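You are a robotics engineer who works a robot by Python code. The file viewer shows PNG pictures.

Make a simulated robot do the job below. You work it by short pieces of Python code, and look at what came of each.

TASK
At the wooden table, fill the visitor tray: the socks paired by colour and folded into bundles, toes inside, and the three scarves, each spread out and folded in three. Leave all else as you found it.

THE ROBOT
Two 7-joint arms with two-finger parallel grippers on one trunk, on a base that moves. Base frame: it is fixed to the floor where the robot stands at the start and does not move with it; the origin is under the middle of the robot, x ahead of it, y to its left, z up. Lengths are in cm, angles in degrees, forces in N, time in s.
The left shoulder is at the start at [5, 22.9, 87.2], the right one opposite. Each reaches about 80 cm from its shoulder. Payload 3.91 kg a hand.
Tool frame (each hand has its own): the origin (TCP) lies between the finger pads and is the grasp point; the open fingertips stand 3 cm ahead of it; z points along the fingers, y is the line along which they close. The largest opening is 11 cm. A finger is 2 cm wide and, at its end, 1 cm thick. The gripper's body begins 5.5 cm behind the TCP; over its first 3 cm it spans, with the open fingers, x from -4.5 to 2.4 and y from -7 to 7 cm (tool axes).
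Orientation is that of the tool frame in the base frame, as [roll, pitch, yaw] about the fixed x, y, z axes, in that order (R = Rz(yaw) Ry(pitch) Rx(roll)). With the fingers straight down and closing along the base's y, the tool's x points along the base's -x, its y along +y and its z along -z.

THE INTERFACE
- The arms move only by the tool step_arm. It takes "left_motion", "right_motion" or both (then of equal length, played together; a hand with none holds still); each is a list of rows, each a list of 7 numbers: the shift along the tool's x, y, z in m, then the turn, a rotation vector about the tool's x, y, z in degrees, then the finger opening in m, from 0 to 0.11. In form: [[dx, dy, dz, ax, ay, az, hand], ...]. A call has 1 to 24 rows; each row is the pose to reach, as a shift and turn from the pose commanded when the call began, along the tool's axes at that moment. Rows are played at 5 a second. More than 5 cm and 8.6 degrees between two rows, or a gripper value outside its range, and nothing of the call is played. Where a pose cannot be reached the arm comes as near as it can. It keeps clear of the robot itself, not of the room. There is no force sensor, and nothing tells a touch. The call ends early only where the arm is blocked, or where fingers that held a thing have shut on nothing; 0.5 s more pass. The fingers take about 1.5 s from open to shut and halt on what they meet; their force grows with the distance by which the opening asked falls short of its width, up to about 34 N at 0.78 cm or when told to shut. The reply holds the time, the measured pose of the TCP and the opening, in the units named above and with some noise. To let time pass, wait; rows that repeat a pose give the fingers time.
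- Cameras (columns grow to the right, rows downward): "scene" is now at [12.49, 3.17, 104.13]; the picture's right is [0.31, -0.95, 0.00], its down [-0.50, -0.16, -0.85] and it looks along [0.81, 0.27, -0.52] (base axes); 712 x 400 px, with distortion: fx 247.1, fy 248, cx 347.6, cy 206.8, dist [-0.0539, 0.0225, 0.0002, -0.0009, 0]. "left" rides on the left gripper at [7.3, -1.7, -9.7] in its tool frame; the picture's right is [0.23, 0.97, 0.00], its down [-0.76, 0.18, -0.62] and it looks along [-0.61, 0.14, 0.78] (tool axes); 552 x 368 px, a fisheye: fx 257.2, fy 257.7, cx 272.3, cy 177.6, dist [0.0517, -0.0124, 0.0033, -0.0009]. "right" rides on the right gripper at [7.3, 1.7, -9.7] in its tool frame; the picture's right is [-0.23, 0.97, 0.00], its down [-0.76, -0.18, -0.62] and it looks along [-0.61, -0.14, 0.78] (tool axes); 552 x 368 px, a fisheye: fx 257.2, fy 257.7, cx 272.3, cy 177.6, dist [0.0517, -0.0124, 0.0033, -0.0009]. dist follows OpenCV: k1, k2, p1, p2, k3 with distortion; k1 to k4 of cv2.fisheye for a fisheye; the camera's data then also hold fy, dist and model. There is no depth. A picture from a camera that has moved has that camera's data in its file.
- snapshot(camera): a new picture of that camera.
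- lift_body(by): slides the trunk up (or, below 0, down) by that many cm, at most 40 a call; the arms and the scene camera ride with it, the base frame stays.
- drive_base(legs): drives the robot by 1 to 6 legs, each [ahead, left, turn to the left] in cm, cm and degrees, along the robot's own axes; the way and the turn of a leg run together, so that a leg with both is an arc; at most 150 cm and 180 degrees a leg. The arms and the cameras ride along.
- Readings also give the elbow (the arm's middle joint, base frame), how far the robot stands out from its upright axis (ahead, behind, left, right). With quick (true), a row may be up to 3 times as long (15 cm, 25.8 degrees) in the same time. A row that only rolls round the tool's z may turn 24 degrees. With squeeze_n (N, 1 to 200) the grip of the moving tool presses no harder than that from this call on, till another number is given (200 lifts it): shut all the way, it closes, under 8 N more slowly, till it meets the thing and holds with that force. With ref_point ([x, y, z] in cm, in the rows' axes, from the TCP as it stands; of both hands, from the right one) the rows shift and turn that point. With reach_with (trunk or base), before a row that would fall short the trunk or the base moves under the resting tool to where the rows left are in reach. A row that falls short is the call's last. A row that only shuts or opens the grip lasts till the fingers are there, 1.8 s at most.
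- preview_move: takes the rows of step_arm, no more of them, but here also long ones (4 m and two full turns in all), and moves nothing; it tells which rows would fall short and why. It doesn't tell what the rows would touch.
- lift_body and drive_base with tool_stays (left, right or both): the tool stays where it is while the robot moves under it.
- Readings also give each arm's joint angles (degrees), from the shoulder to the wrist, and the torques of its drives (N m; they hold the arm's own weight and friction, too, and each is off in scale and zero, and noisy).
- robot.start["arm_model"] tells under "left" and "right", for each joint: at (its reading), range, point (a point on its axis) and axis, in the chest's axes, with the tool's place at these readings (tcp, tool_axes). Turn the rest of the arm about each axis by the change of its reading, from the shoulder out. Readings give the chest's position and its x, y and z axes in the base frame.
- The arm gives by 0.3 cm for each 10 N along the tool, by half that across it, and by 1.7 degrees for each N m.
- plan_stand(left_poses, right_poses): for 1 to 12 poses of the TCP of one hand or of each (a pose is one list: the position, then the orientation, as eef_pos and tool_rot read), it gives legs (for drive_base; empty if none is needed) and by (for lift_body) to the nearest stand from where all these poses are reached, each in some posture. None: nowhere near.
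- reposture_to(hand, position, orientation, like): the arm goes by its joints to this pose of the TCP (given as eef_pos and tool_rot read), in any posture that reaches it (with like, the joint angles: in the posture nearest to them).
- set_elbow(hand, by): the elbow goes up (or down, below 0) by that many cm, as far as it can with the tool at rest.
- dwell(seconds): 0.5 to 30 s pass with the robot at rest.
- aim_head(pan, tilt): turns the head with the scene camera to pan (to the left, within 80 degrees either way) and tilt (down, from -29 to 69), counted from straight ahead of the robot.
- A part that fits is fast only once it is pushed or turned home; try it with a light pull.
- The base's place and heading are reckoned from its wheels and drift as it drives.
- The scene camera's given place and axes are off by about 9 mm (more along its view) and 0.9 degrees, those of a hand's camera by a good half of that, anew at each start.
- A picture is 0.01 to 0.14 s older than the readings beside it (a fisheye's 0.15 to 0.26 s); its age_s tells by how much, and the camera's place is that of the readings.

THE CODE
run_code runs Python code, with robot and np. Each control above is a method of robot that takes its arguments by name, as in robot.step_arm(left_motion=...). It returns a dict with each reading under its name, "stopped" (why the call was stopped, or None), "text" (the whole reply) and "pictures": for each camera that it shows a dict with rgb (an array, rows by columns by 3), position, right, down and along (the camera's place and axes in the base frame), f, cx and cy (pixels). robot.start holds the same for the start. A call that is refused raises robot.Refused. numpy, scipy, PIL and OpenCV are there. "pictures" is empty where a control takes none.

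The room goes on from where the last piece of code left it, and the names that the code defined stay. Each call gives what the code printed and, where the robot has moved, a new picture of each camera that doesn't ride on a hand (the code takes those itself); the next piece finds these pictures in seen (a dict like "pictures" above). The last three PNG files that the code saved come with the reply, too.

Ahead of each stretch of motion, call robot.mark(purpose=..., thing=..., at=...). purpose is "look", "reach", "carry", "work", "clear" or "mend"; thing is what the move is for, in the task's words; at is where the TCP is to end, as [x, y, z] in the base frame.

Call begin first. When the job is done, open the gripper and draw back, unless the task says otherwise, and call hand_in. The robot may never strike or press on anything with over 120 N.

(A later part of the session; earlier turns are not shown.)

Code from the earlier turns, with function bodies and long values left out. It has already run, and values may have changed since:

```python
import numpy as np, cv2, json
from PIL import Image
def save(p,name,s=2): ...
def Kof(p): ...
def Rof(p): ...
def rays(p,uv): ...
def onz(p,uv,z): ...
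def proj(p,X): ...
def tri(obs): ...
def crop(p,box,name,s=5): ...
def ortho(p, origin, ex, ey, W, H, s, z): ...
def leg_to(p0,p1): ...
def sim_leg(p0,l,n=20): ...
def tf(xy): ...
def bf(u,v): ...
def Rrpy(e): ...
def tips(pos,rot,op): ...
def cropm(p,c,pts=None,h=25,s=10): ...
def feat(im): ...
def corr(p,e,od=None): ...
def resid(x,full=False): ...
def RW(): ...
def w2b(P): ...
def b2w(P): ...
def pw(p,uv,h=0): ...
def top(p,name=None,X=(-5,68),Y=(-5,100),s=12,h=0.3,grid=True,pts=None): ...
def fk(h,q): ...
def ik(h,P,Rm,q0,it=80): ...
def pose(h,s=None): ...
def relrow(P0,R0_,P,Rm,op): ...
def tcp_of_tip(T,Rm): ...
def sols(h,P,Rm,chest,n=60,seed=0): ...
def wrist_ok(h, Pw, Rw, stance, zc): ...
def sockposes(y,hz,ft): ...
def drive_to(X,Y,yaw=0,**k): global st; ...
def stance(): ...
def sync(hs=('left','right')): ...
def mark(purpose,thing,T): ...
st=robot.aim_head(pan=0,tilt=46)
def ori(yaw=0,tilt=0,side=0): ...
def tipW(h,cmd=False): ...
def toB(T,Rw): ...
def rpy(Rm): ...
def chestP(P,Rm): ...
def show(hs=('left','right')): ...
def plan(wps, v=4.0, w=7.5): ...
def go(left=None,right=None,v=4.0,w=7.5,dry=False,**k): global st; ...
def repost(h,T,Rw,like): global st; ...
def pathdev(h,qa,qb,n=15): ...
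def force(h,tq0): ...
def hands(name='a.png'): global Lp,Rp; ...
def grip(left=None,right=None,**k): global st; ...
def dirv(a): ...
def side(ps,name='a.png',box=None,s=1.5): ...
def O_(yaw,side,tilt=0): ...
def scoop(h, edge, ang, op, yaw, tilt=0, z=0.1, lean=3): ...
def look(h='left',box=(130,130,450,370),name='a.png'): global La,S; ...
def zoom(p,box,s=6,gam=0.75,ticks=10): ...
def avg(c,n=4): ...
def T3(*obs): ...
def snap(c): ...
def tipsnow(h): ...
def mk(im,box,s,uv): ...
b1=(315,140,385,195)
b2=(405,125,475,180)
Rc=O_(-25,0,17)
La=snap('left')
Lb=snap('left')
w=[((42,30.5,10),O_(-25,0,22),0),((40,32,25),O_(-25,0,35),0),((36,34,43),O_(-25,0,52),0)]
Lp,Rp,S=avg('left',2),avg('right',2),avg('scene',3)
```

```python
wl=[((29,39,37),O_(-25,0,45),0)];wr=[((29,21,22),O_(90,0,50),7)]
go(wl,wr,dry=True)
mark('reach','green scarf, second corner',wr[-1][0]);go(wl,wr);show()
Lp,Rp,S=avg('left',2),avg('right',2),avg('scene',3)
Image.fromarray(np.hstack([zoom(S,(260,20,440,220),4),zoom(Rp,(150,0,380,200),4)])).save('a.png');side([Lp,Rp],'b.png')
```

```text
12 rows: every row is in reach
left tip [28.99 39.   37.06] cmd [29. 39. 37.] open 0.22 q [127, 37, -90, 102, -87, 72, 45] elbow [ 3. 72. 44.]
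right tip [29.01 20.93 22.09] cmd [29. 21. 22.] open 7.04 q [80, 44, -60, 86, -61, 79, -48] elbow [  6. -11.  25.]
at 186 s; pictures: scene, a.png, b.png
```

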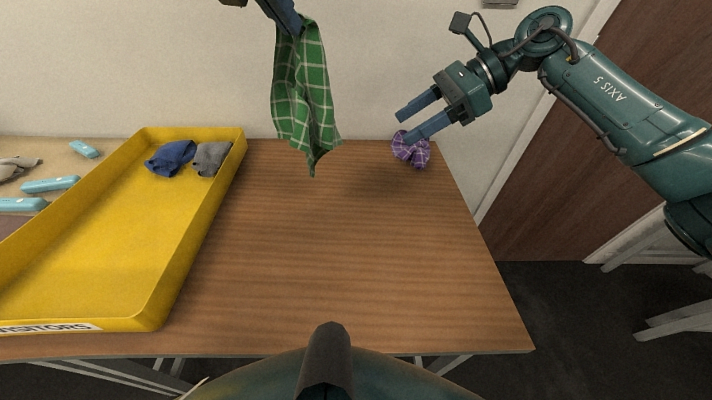

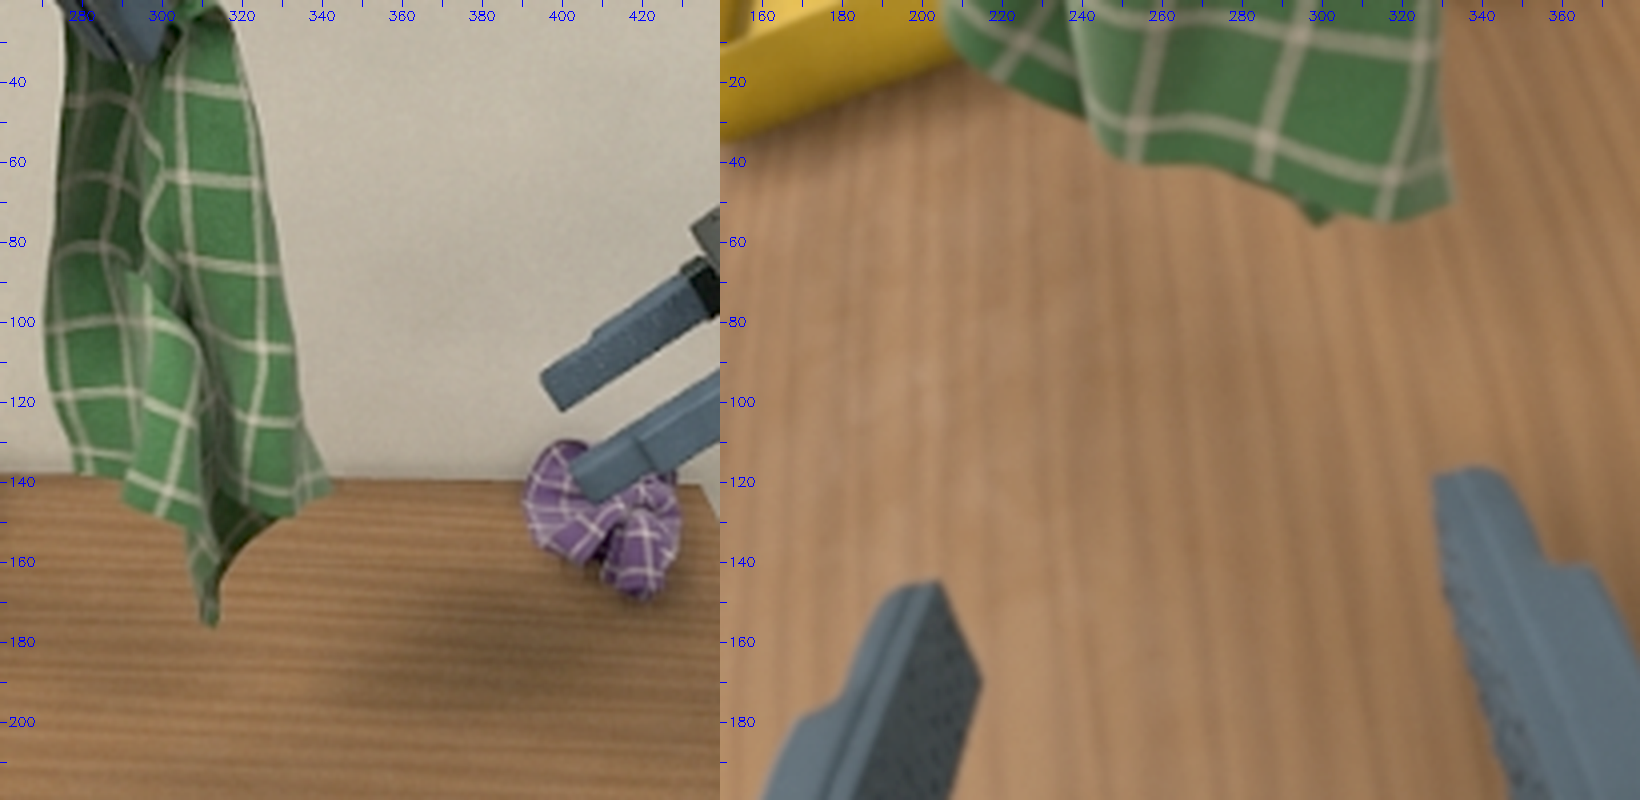

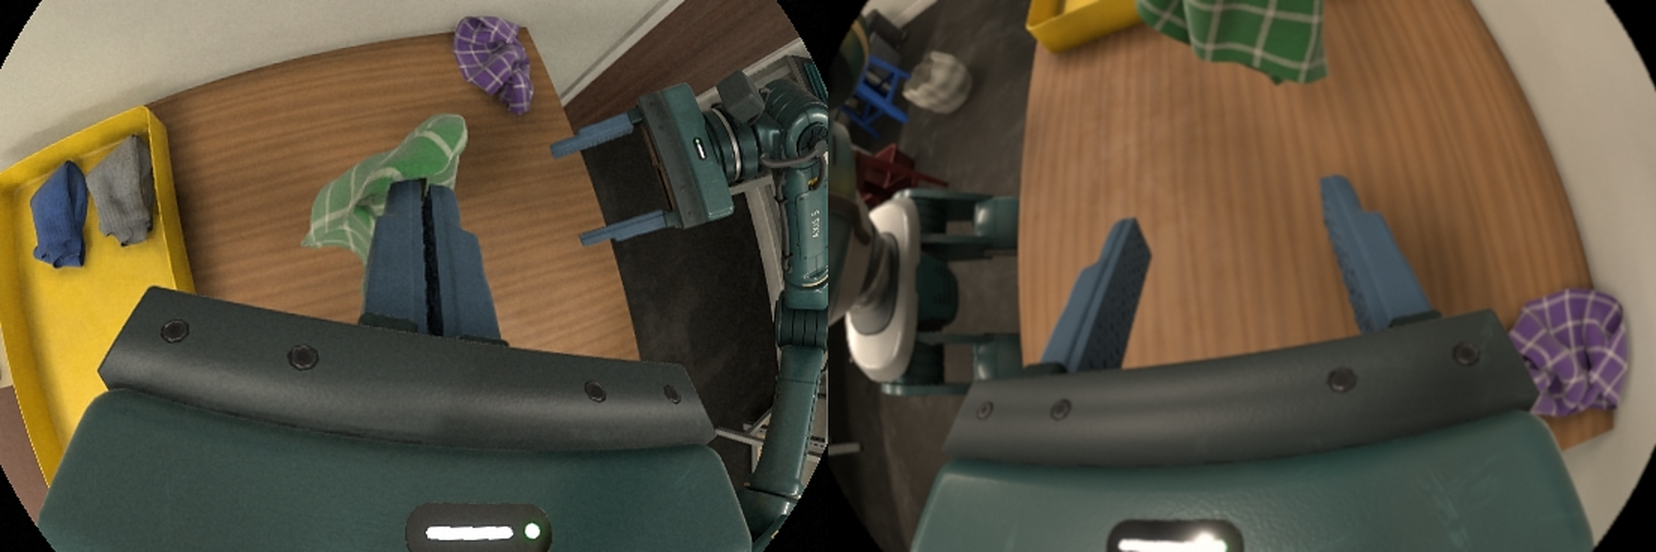

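```python
print('corner?',T3((S,(342,143)),(Rp,(332,50))),T3((S,(342,143)),(Rp,(316,55))),T3((S,(342,143)),(Rp,(285,44))))
for s_ in[(334,142),(322,143),(323,125),(334,125)]:
    print(s_,[T3((S,s_),(Rp,q)) for q in[(317,44),(286,35),(253,31),(325,12),(294,9)]])
print('bottom',T3((S,(312,176)),(Rp,(299,56))))
print('left corner',T3((S,(278,138)),(Lp,(201,163))))
```

```text
corner? (array([35.56, 31.54, 15.42]), [0.14, 0.14]) (array([34.02, 31.26, 16.05]), [0.26, 0.26]) (array([31.3 , 31.44, 17.91]), [0.01, 0.01])
(334, 142) [(array([34.5 , 32.85, 15.86]), [0.37, 0.37]), (array([31.65, 32.87, 17.73]), [0.2, 0.2]), (array([28.95, 32.76, 19.36]), [0.22, 0.22]), (array([35.17, 33.84, 16.94]), [1.24, 1.24]), (array([32.37, 33.64, 18.45]), [1.04, 1.04])]
(322, 143) [(array([35.04, 34.86, 14.59]), [1.17, 1.17]), (array([31.94, 34.76, 16.69]), [0.92, 0.92]), (array([29.01, 34.51, 18.51]), [0.9, 0.9]), (array([35.91, 36.06, 15.58]), [0.59, 0.59]), (array([32.79, 35.69, 17.33]), [0.42, 0.42])]
(323, 125) [(array([34.87, 33.61, 17.92]), [2.33, 2.33]), (array([32.14, 33.63, 19.53]), [2.04, 2.04]), (array([29.5 , 33.49, 20.98]), [1.95, 1.95]), (array([35.88, 34.87, 18.52]), [0.77, 0.77]), (array([33.04, 34.59, 19.95]), [0.84, 0.84])]
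(334, 125) [(array([34.49, 31.96, 18.74]), [1.56, 1.56]), (array([31.94, 32.05, 20.23]), [1.33, 1.33]), (array([29.47, 32.  , 21.56]), [1.29, 1.29]), (array([35.31, 33.02, 19.45]), [0.1, 0.1]), (array([32.71, 32.87, 20.72]), [0.21, 0.21])]
bottom (array([33.04, 37.87,  7.96]), [0.38, 0.38])
left corner (array([32.13, 44.53, 18.27]), [0.64, 0.64])
at 186 s; pictures: none, as the robot has not moved
```

```python
wl=[((30,40,37),O_(-88,0,42),0)];wr=[((28,22.5,20),O_(90,0,50),7)]
go(wl,wr,dry=True)
mark('reach','green scarf, second corner',wr[-1][0]);go(wl,wr,w=6);show()
Lp,Rp,S=avg('left',2),avg('right',2),avg('scene',3)
Image.fromarray(np.hstack([zoom(S,(260,20,440,220),4),zoom(Rp,(150,0,380,200),4)])).save('a.png');side([Lp,Rp],'b.png')
```

```text
9 rows: every row is in reach
left tip [30.04 39.97 37.02] cmd [30. 40. 37.] open 0.22 q [110, 32, -74, 66, -53, 90, -41] elbow [ 8. 69. 38.]
right tip [28.01 22.44 20.03] cmd [28.  22.5 20. ] open 7.04 q [77, 45, -61, 90, -63, 75, -47] elbow [  5. -12.  24.]
at 191 s; pictures: scene, a.png, b.png
```

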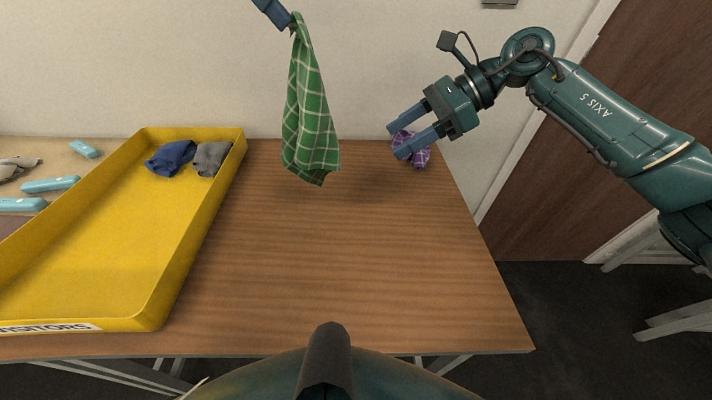

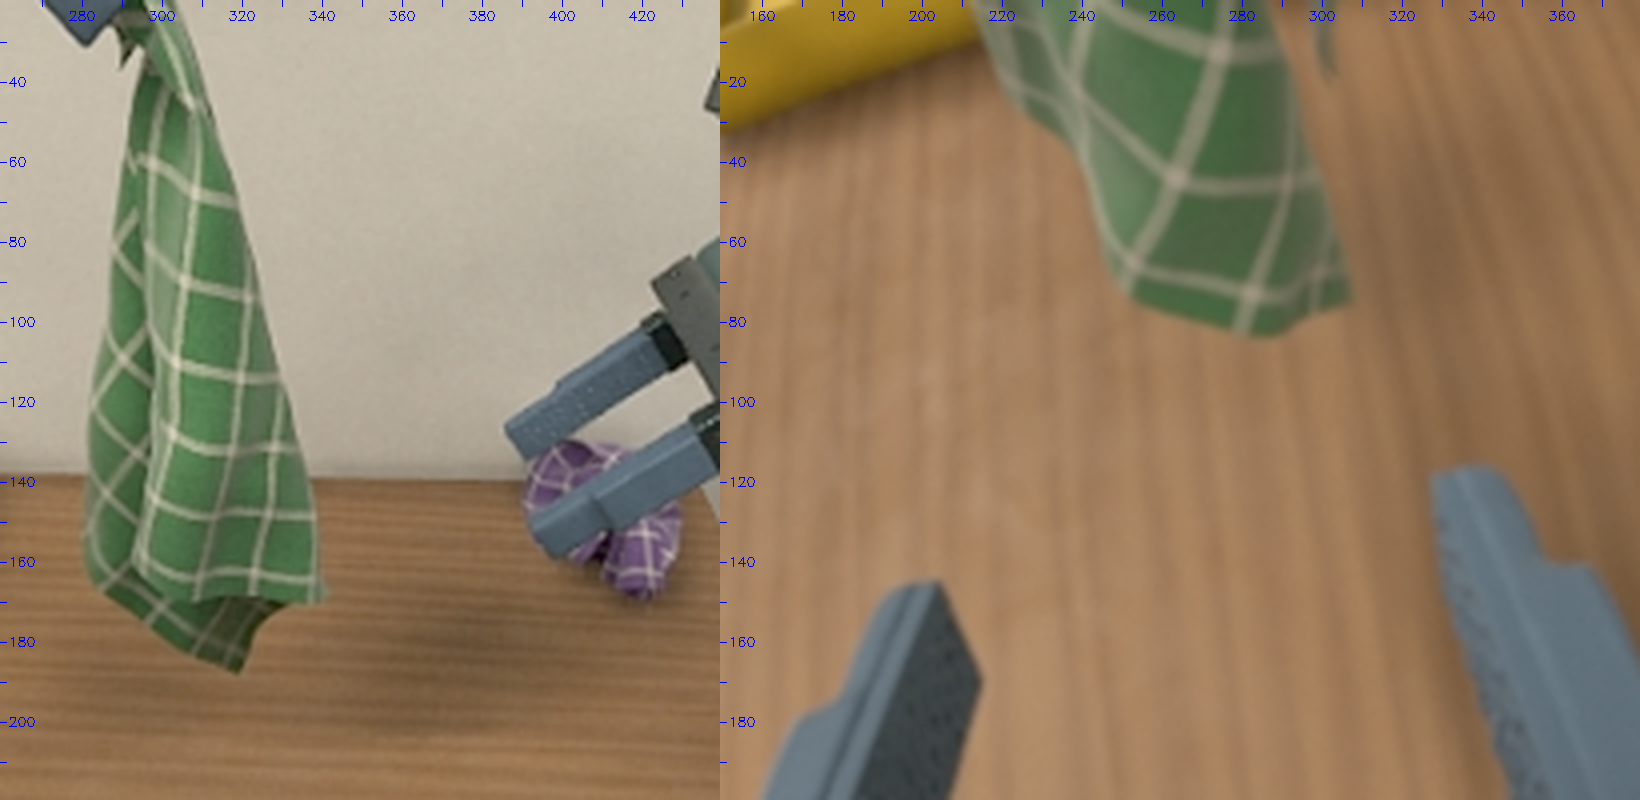

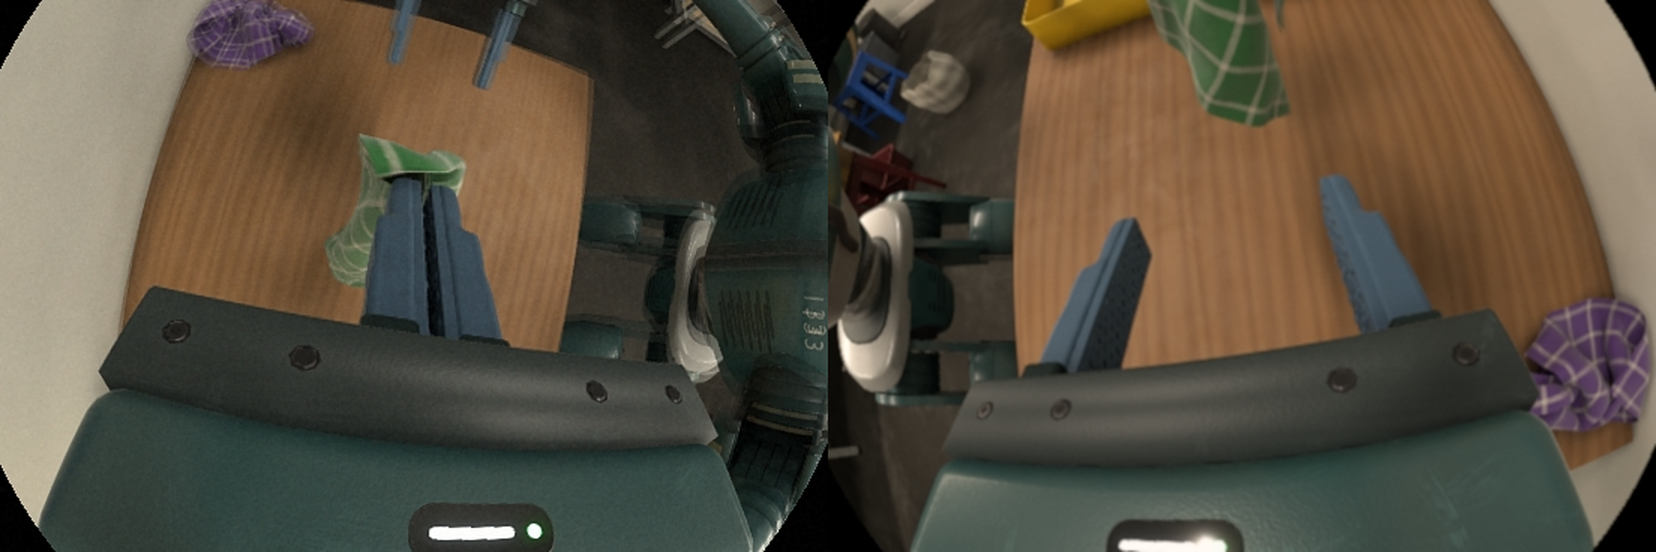

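```python
def avg(c,n=3):
    snap(c);ps=[snap(c) for i in range(n)];q=dict(ps[-1]);q['rgb']=np.mean([p['rgb'].astype(float) for p in ps],0).round().astype(np.uint8)
    for k in('position','right','down','along'): q[k]=np.mean([p[k] for p in ps],0)
    return q
Lp,Rp,S=avg('left',2),avg('right',2),avg('scene',4)
b1=(290,130,360,195);b2=(230,20,330,100)
Image.fromarray(np.hstack([cv2.resize(zoom(S,b1,12),(862,800)),zoom(Rp,b2,10)])).save('a.png')
print(T3((S,(341,170)),(Rp,(307,75))),T3((S,(338,170)),(Rp,(284,84))))
print(T3((S,(323,163.5)),(Rp,(253,67))),T3((S,(338,165)),(Rp,(282,73))),T3((S,(326,148.5)),(Rp,(263,44))),T3((S,(338,148)),(Rp,(292,45))))
```

```text
(array([31.73, 31.85, 11.36]), [0.32, 0.32]) (array([29.63, 31.76, 12.26]), [0.58, 0.58])
(array([27.41, 33.87, 14.73]), [1.48, 1.48]) (array([29.62, 31.91, 13.64]), [0.38, 0.38]) (array([28.87, 33.64, 17.3 ]), [1.1, 1.1]) (array([30.93, 32.08, 16.86]), [0.2, 0.2])
at 192 s; pictures: a.png
```

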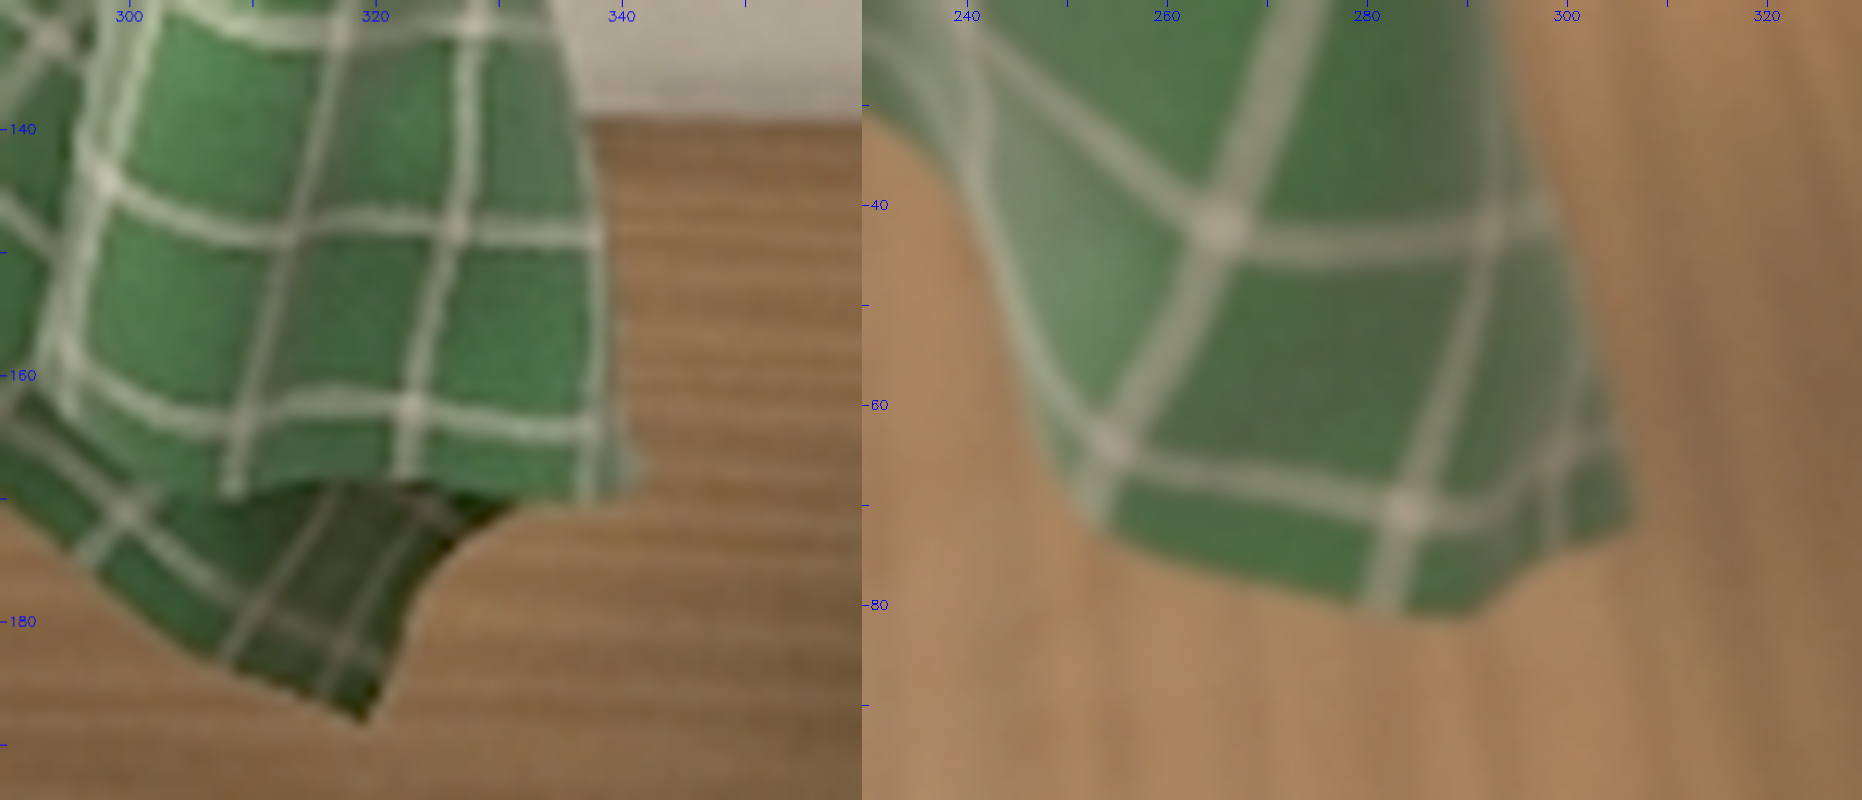

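```python
Rr_=O_(90,0,52)
mark('reach','green scarf, second corner',(30.8,33,11.7))
go(None,[((30.5,28.5,14.5),Rr_,6.5),((30.8,32.8,11.8),Rr_,6.2)],v=3);show(['right'])
Rp,S=avg('right',1),avg('scene',2)
b1=(280,110,400,210);b2=(170,50,370,210)
Image.fromarray(np.hstack([zoom(S,b1,8),zoom(Rp,b2,5)])).save('a.png')
```

```text
right tip [30.76 32.7  11.81] cmd [30.8 32.8 11.8] open 6.35 q [72, 30, -68, 81, -70, 63, -49] elbow [ 9. -5. 21.]
at 194 s; pictures: scene, a.png
```

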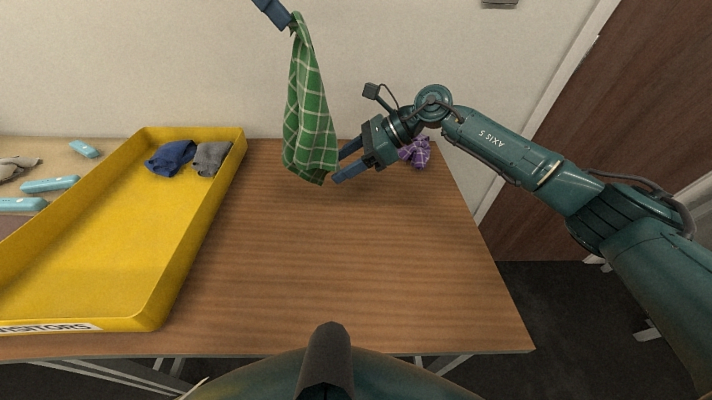

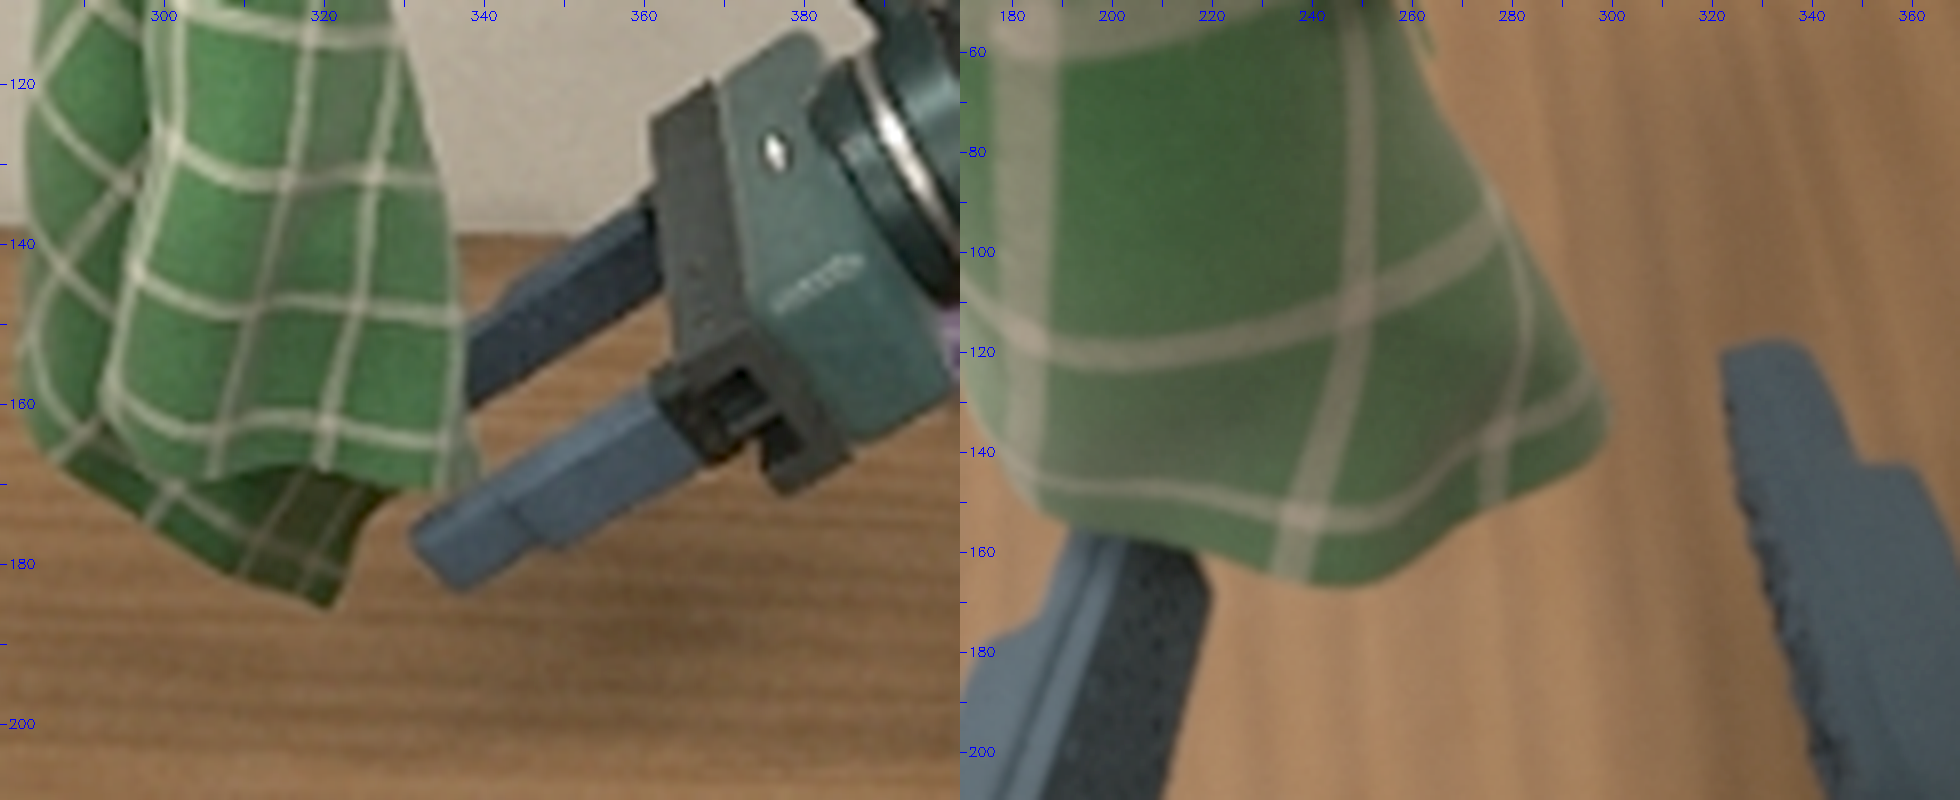

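```python
print(T3((S,(340,167.5)),(Rp,(300,137))))
mark('work','green scarf, second corner',(31,33.8,11.6))
go(None,[((31,33.8,11.6),Rr_,5.5,2)]);grip(right=0);show(['right'])
Rp,S=avg('right',1),avg('scene',2)
Image.fromarray(np.hstack([zoom(S,b1,8),zoom(Rp,b2,5)])).save('a.png')
```

```text
(array([32.56, 32.37, 11.42]), [0.61, 0.61])
right tip [31.01 33.72 11.61] cmd [31.  33.8 11.6] open 0.19 q [72, 28, -68, 80, -71, 63, -49] elbow [10. -4. 21.]
at 197 s; pictures: scene, a.png
```

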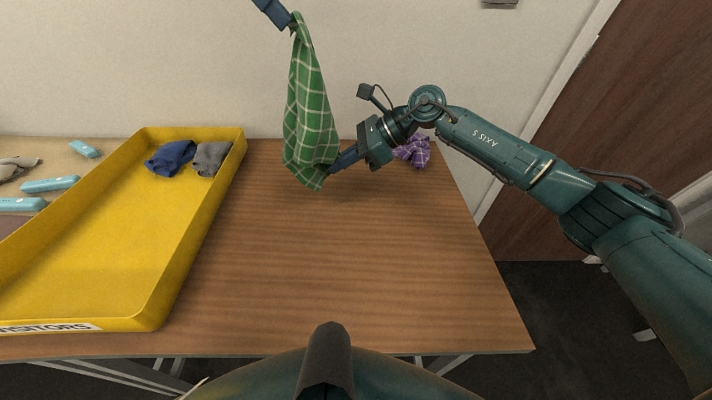

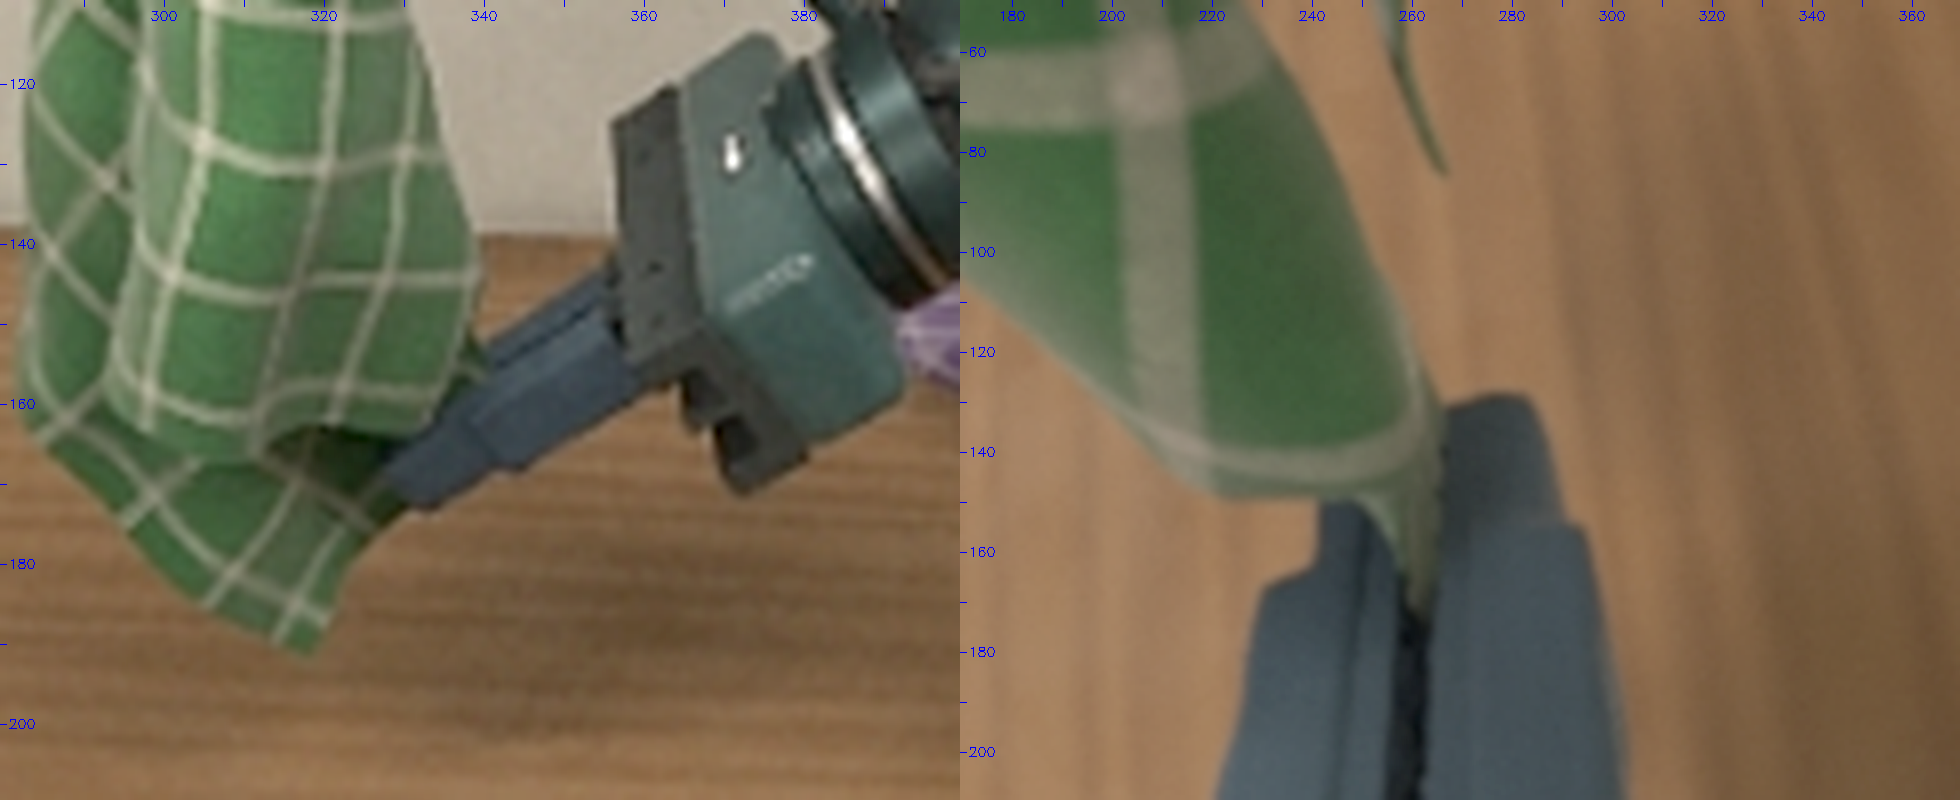

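```python
wl=[((32,42,34),O_(-89,0,40),0),((34,43.5,30),O_(-90,0,38),0)]
wr=[((32,24,19.5),O_(90,0,46),0),((34,19.5,30),O_(90,0,38),0)]
go(wl,wr,dry=True)
mark('work','green scarf, spread out',wr[-1][0]);go(wl,wr,v=3);show()
Lp,Rp,S=avg('left',1),avg('right',1),avg('scene',2)
Image.fromarray(zoom(S,(240,30,460,230),5)).save('a.png');side([Lp,Rp],'b.png')
```

```text
7 rows: every row is in reach
left tip [33.96 43.48 30.  ] cmd [34.  43.5 30. ] open 0.22 q [104, 31, -77, 60, -58, 92, -53] elbow [ 9. 69. 35.]
right tip [33.92 19.42 30.03] cmd [34.  19.5 30. ] open 0.19 q [98, 30, -64, 60, -66, 97, -51] elbow [10. -5. 33.]
at 200 s; pictures: scene, a.png, b.png
```

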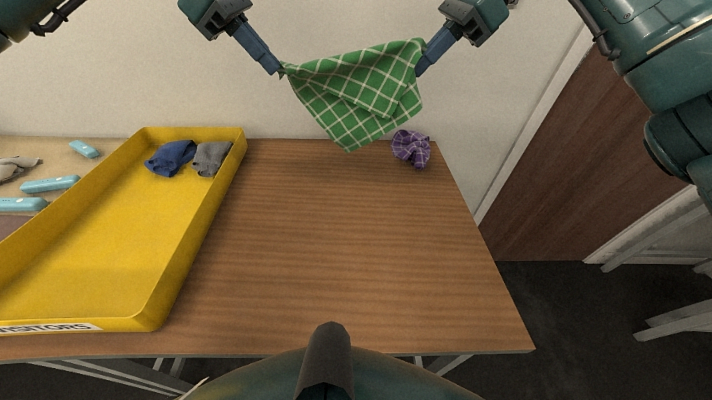

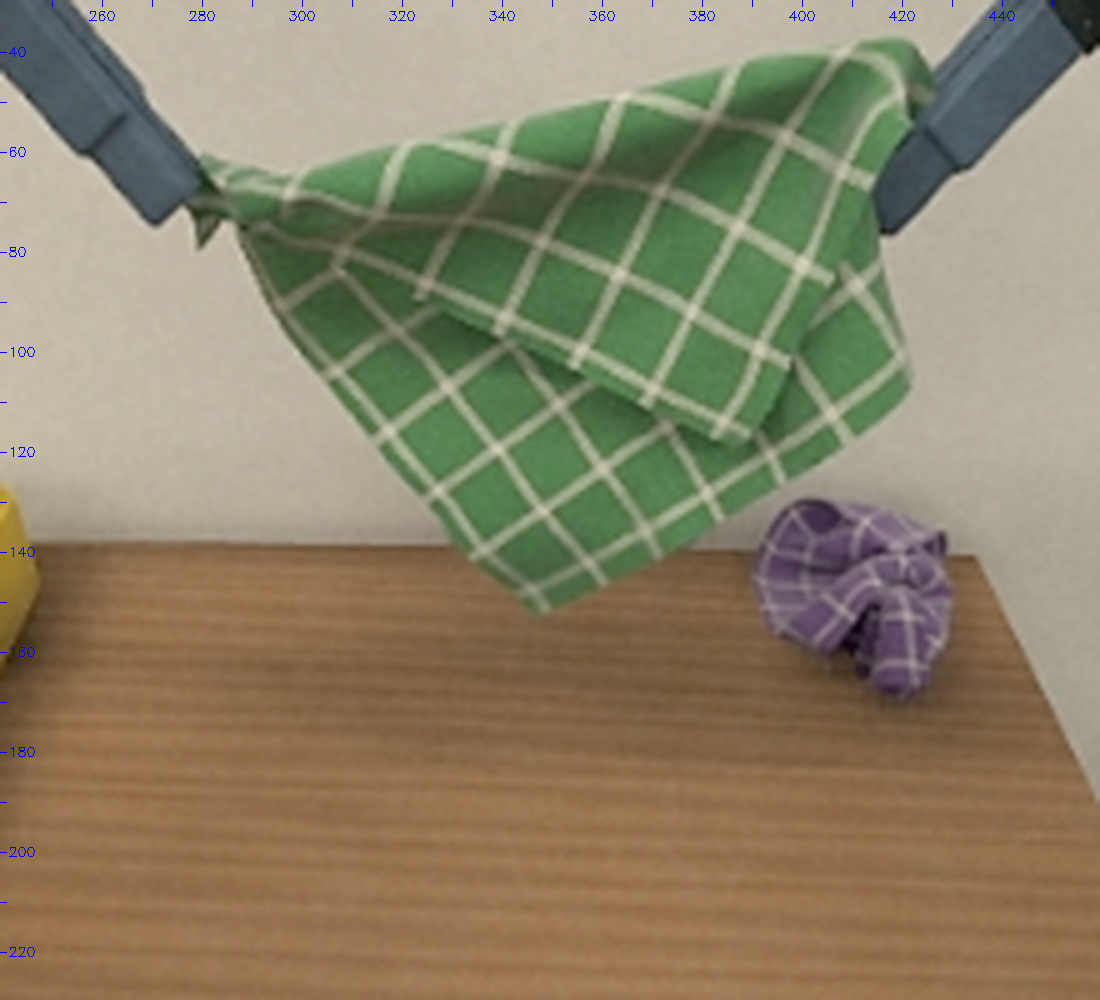

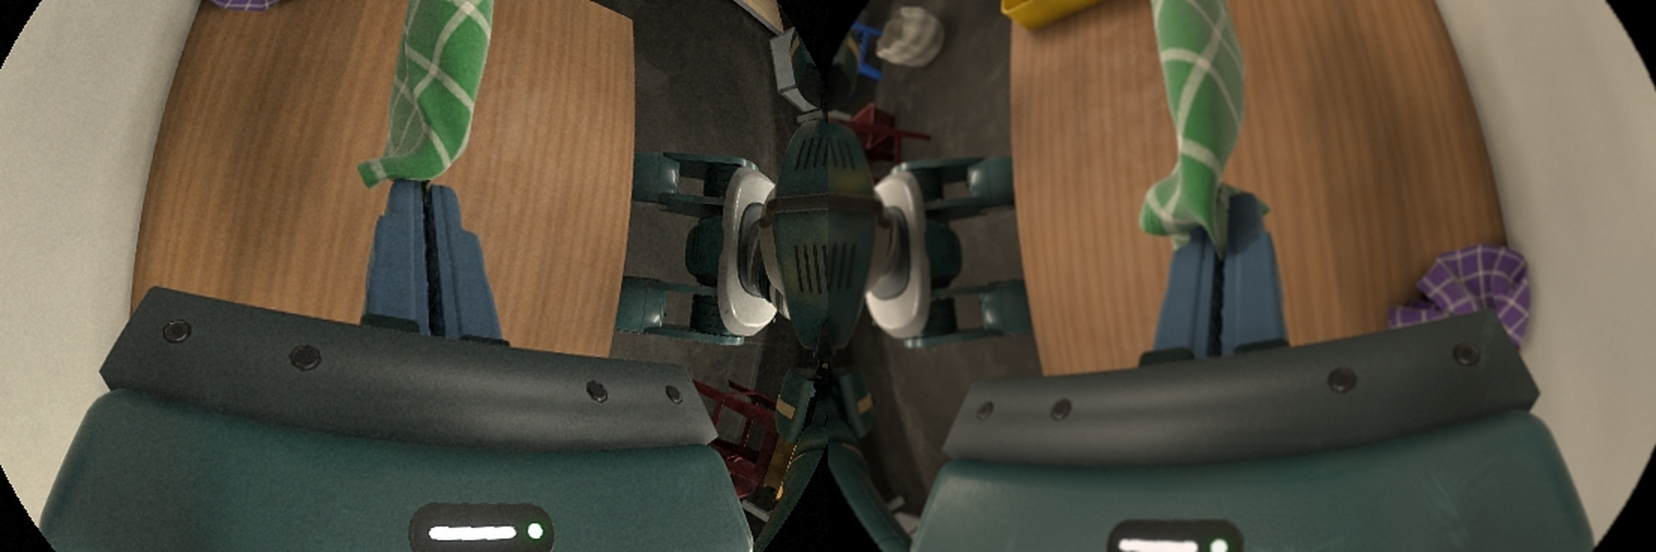

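```python
wl=[((35,43.5,19),O_(-90,0,36),0),((28,43.5,11),O_(-90,0,32),0),((19,43.5,4),O_(-90,0,30),0)]
wr=[((35,19.5,19),O_(90,0,36),0),((28,19.5,11),O_(90,0,32),0),((19,19.5,3),O_(90,0,30),0)]
go(wl,wr,dry=True)
mark('mend','green scarf',wr[-1][0]);go(wl,wr,v=3.5)
go(None,[((19,19.5,3),O_(90,0,30),4,3),((22,17,8),O_(80,0,22),4),((31,24,9),O_(50,0,10),3.5)]);show()
Lp,Rp,S=avg('left',1),avg('right',1),avg('scene',2)
Image.fromarray(np.hstack([top(S,X=(10,45),Y=(14,50),s=22),top(Rp,X=(10,45),Y=(14,50),s=22)])).save('a.png');side([Lp,Rp],'b.png')
```

```text
10 rows: every row is in reach
left tip [18.99 43.53  4.08] cmd [19.  43.5  4. ] open 0.22 q [82, 55, -91, 113, -79, 60, -37] elbow [ 2. 79. 26.]
right tip [30.97 23.9   9.06] cmd [31. 24.  9.] open 3.38 q [87, 27, -82, 85, -94, 87, 8] elbow [11. -3. 27.]
at 206 s; pictures: scene, a.png, b.png
```

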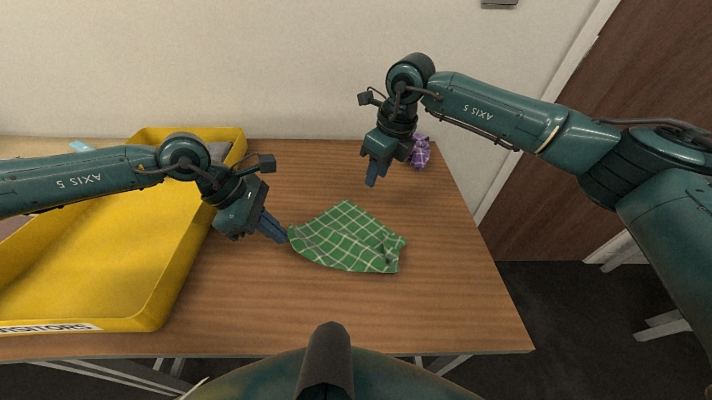

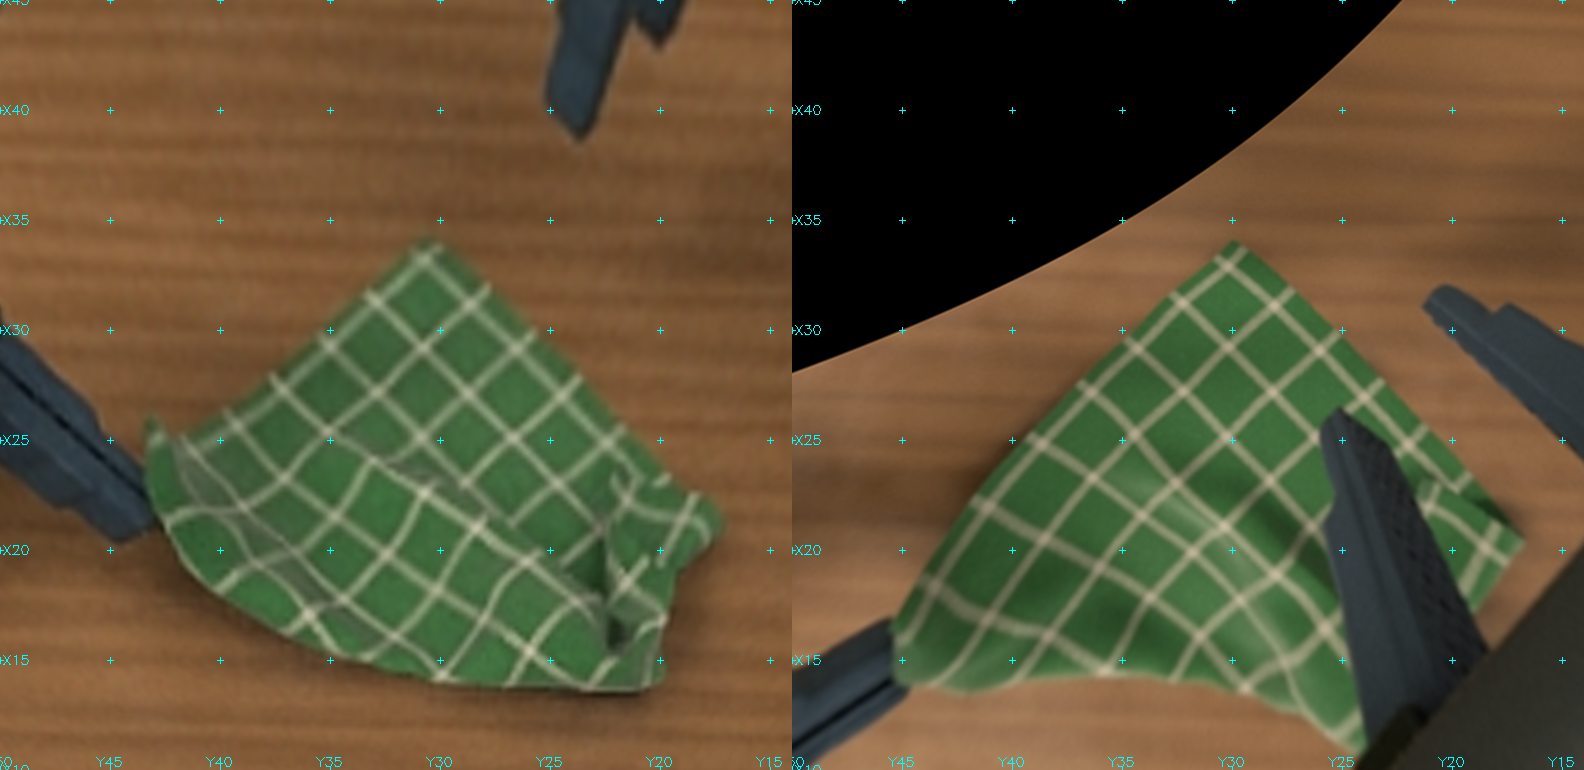

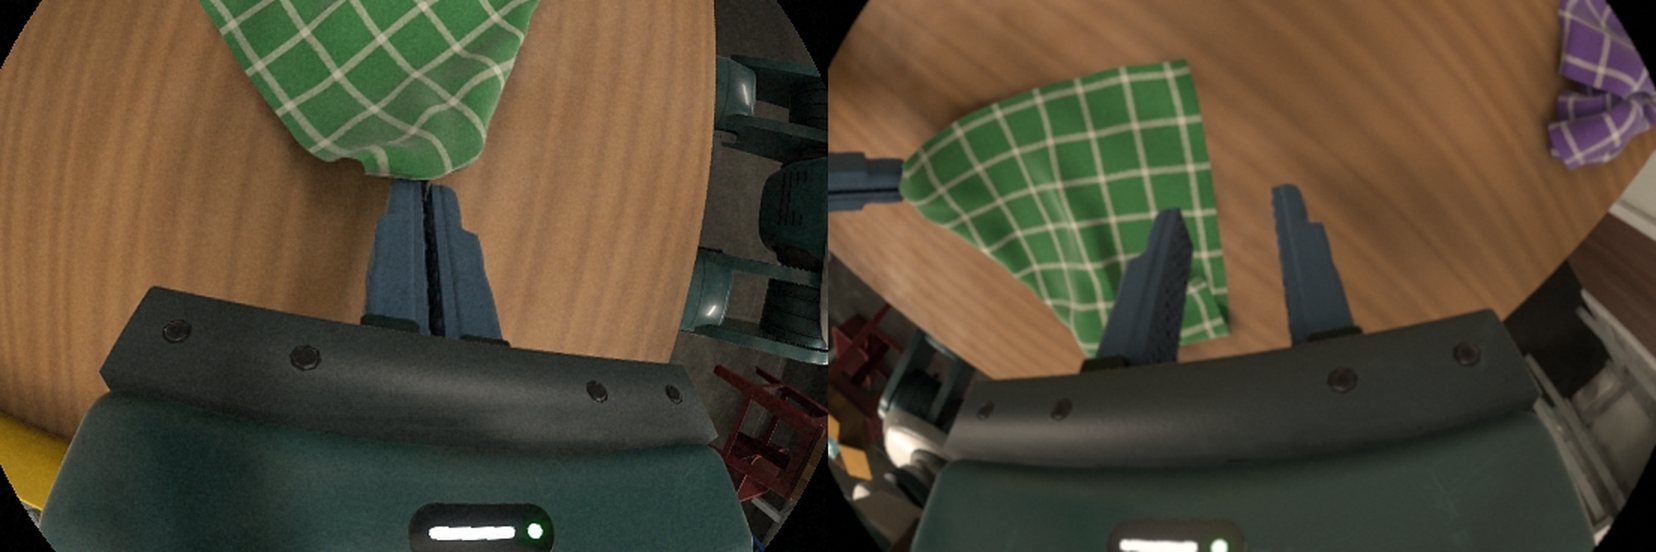

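```python
a1,a2=scoop('right',(33.2,31.2),225,2.9,135,z=-0.05,lean=2)
mark('mend','green scarf, second corner',a2[-1][0])
go(None,[(a1[0][0]+[0,0,3],a1[0][1],2.9)]+a1);show(['right']);Ra=snap('right');Ra=snap('right')
go(None,a2);show(['right']);Rb_=avg('right',1)
side([Ra,Rb_],box=(150,20,400,220),s=3)
```

```text
right tip [32.15 30.07  0.14] cmd [32.17 30.17 -0.05] open 3.07 q [83, 6, -90, 59, -96, 87, -82] elbow [13.  8. 25.]
right tip [31.27 29.29  0.12] cmd [31.29 29.29  0.  ] open 0.19 q [82, 9, -90, 64, -96, 87, -79] elbow [13.  6. 24.]
at 221 s; pictures: scene, a.png
```

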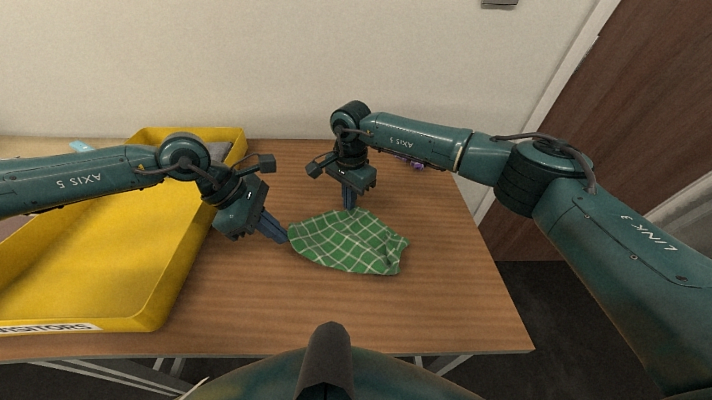

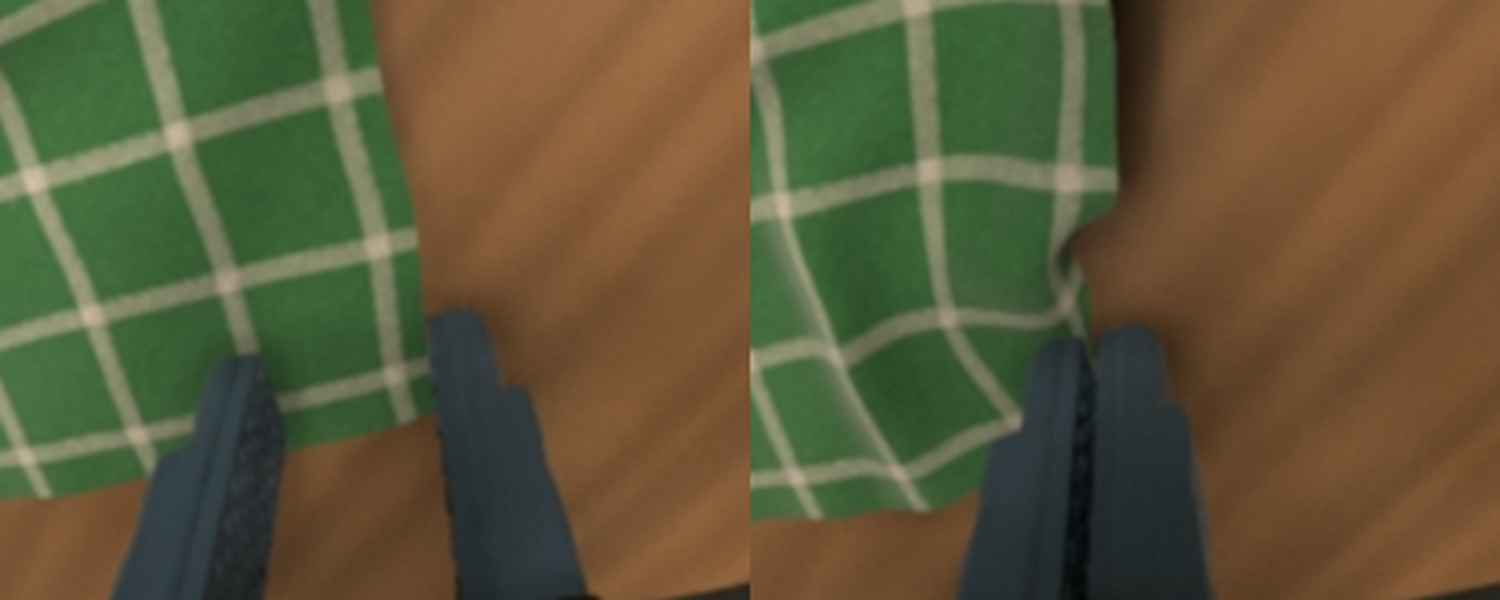

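```python
wl=[((19.5,42.5,14),O_(-90,0,28),0),((19,41.5,26),O_(-90,0,28),0)]
wr=[((27,25.5,12),O_(115,0,10),0),((19,22.3,26),O_(90,0,24),0)]
go(wl,wr,dry=True)
mark('work','green scarf, spread out',wr[-1][0]);go(wl,wr,v=3.5);show()
Lp,Rp,S=avg('left',1),avg('right',1),avg('scene',2)
Image.fromarray(zoom(S,(220,70,460,270),5)).save('a.png');side([Lp,Rp],'b.png')
```

```text
9 rows: every row is in reach
left tip [18.99 41.52 26.11] cmd [19.  41.5 26. ] open 0.22 q [107, 46, -80, 105, -60, 84, -26] elbow [ 4. 76. 36.]
right tip [18.95 22.22 26.09] cmd [19.  22.3 26. ] open 0.15 q [97, 42, -65, 104, -68, 94, -21] elbow [  6. -10.  32.]
at 224 s; pictures: scene, a.png, b.png
```

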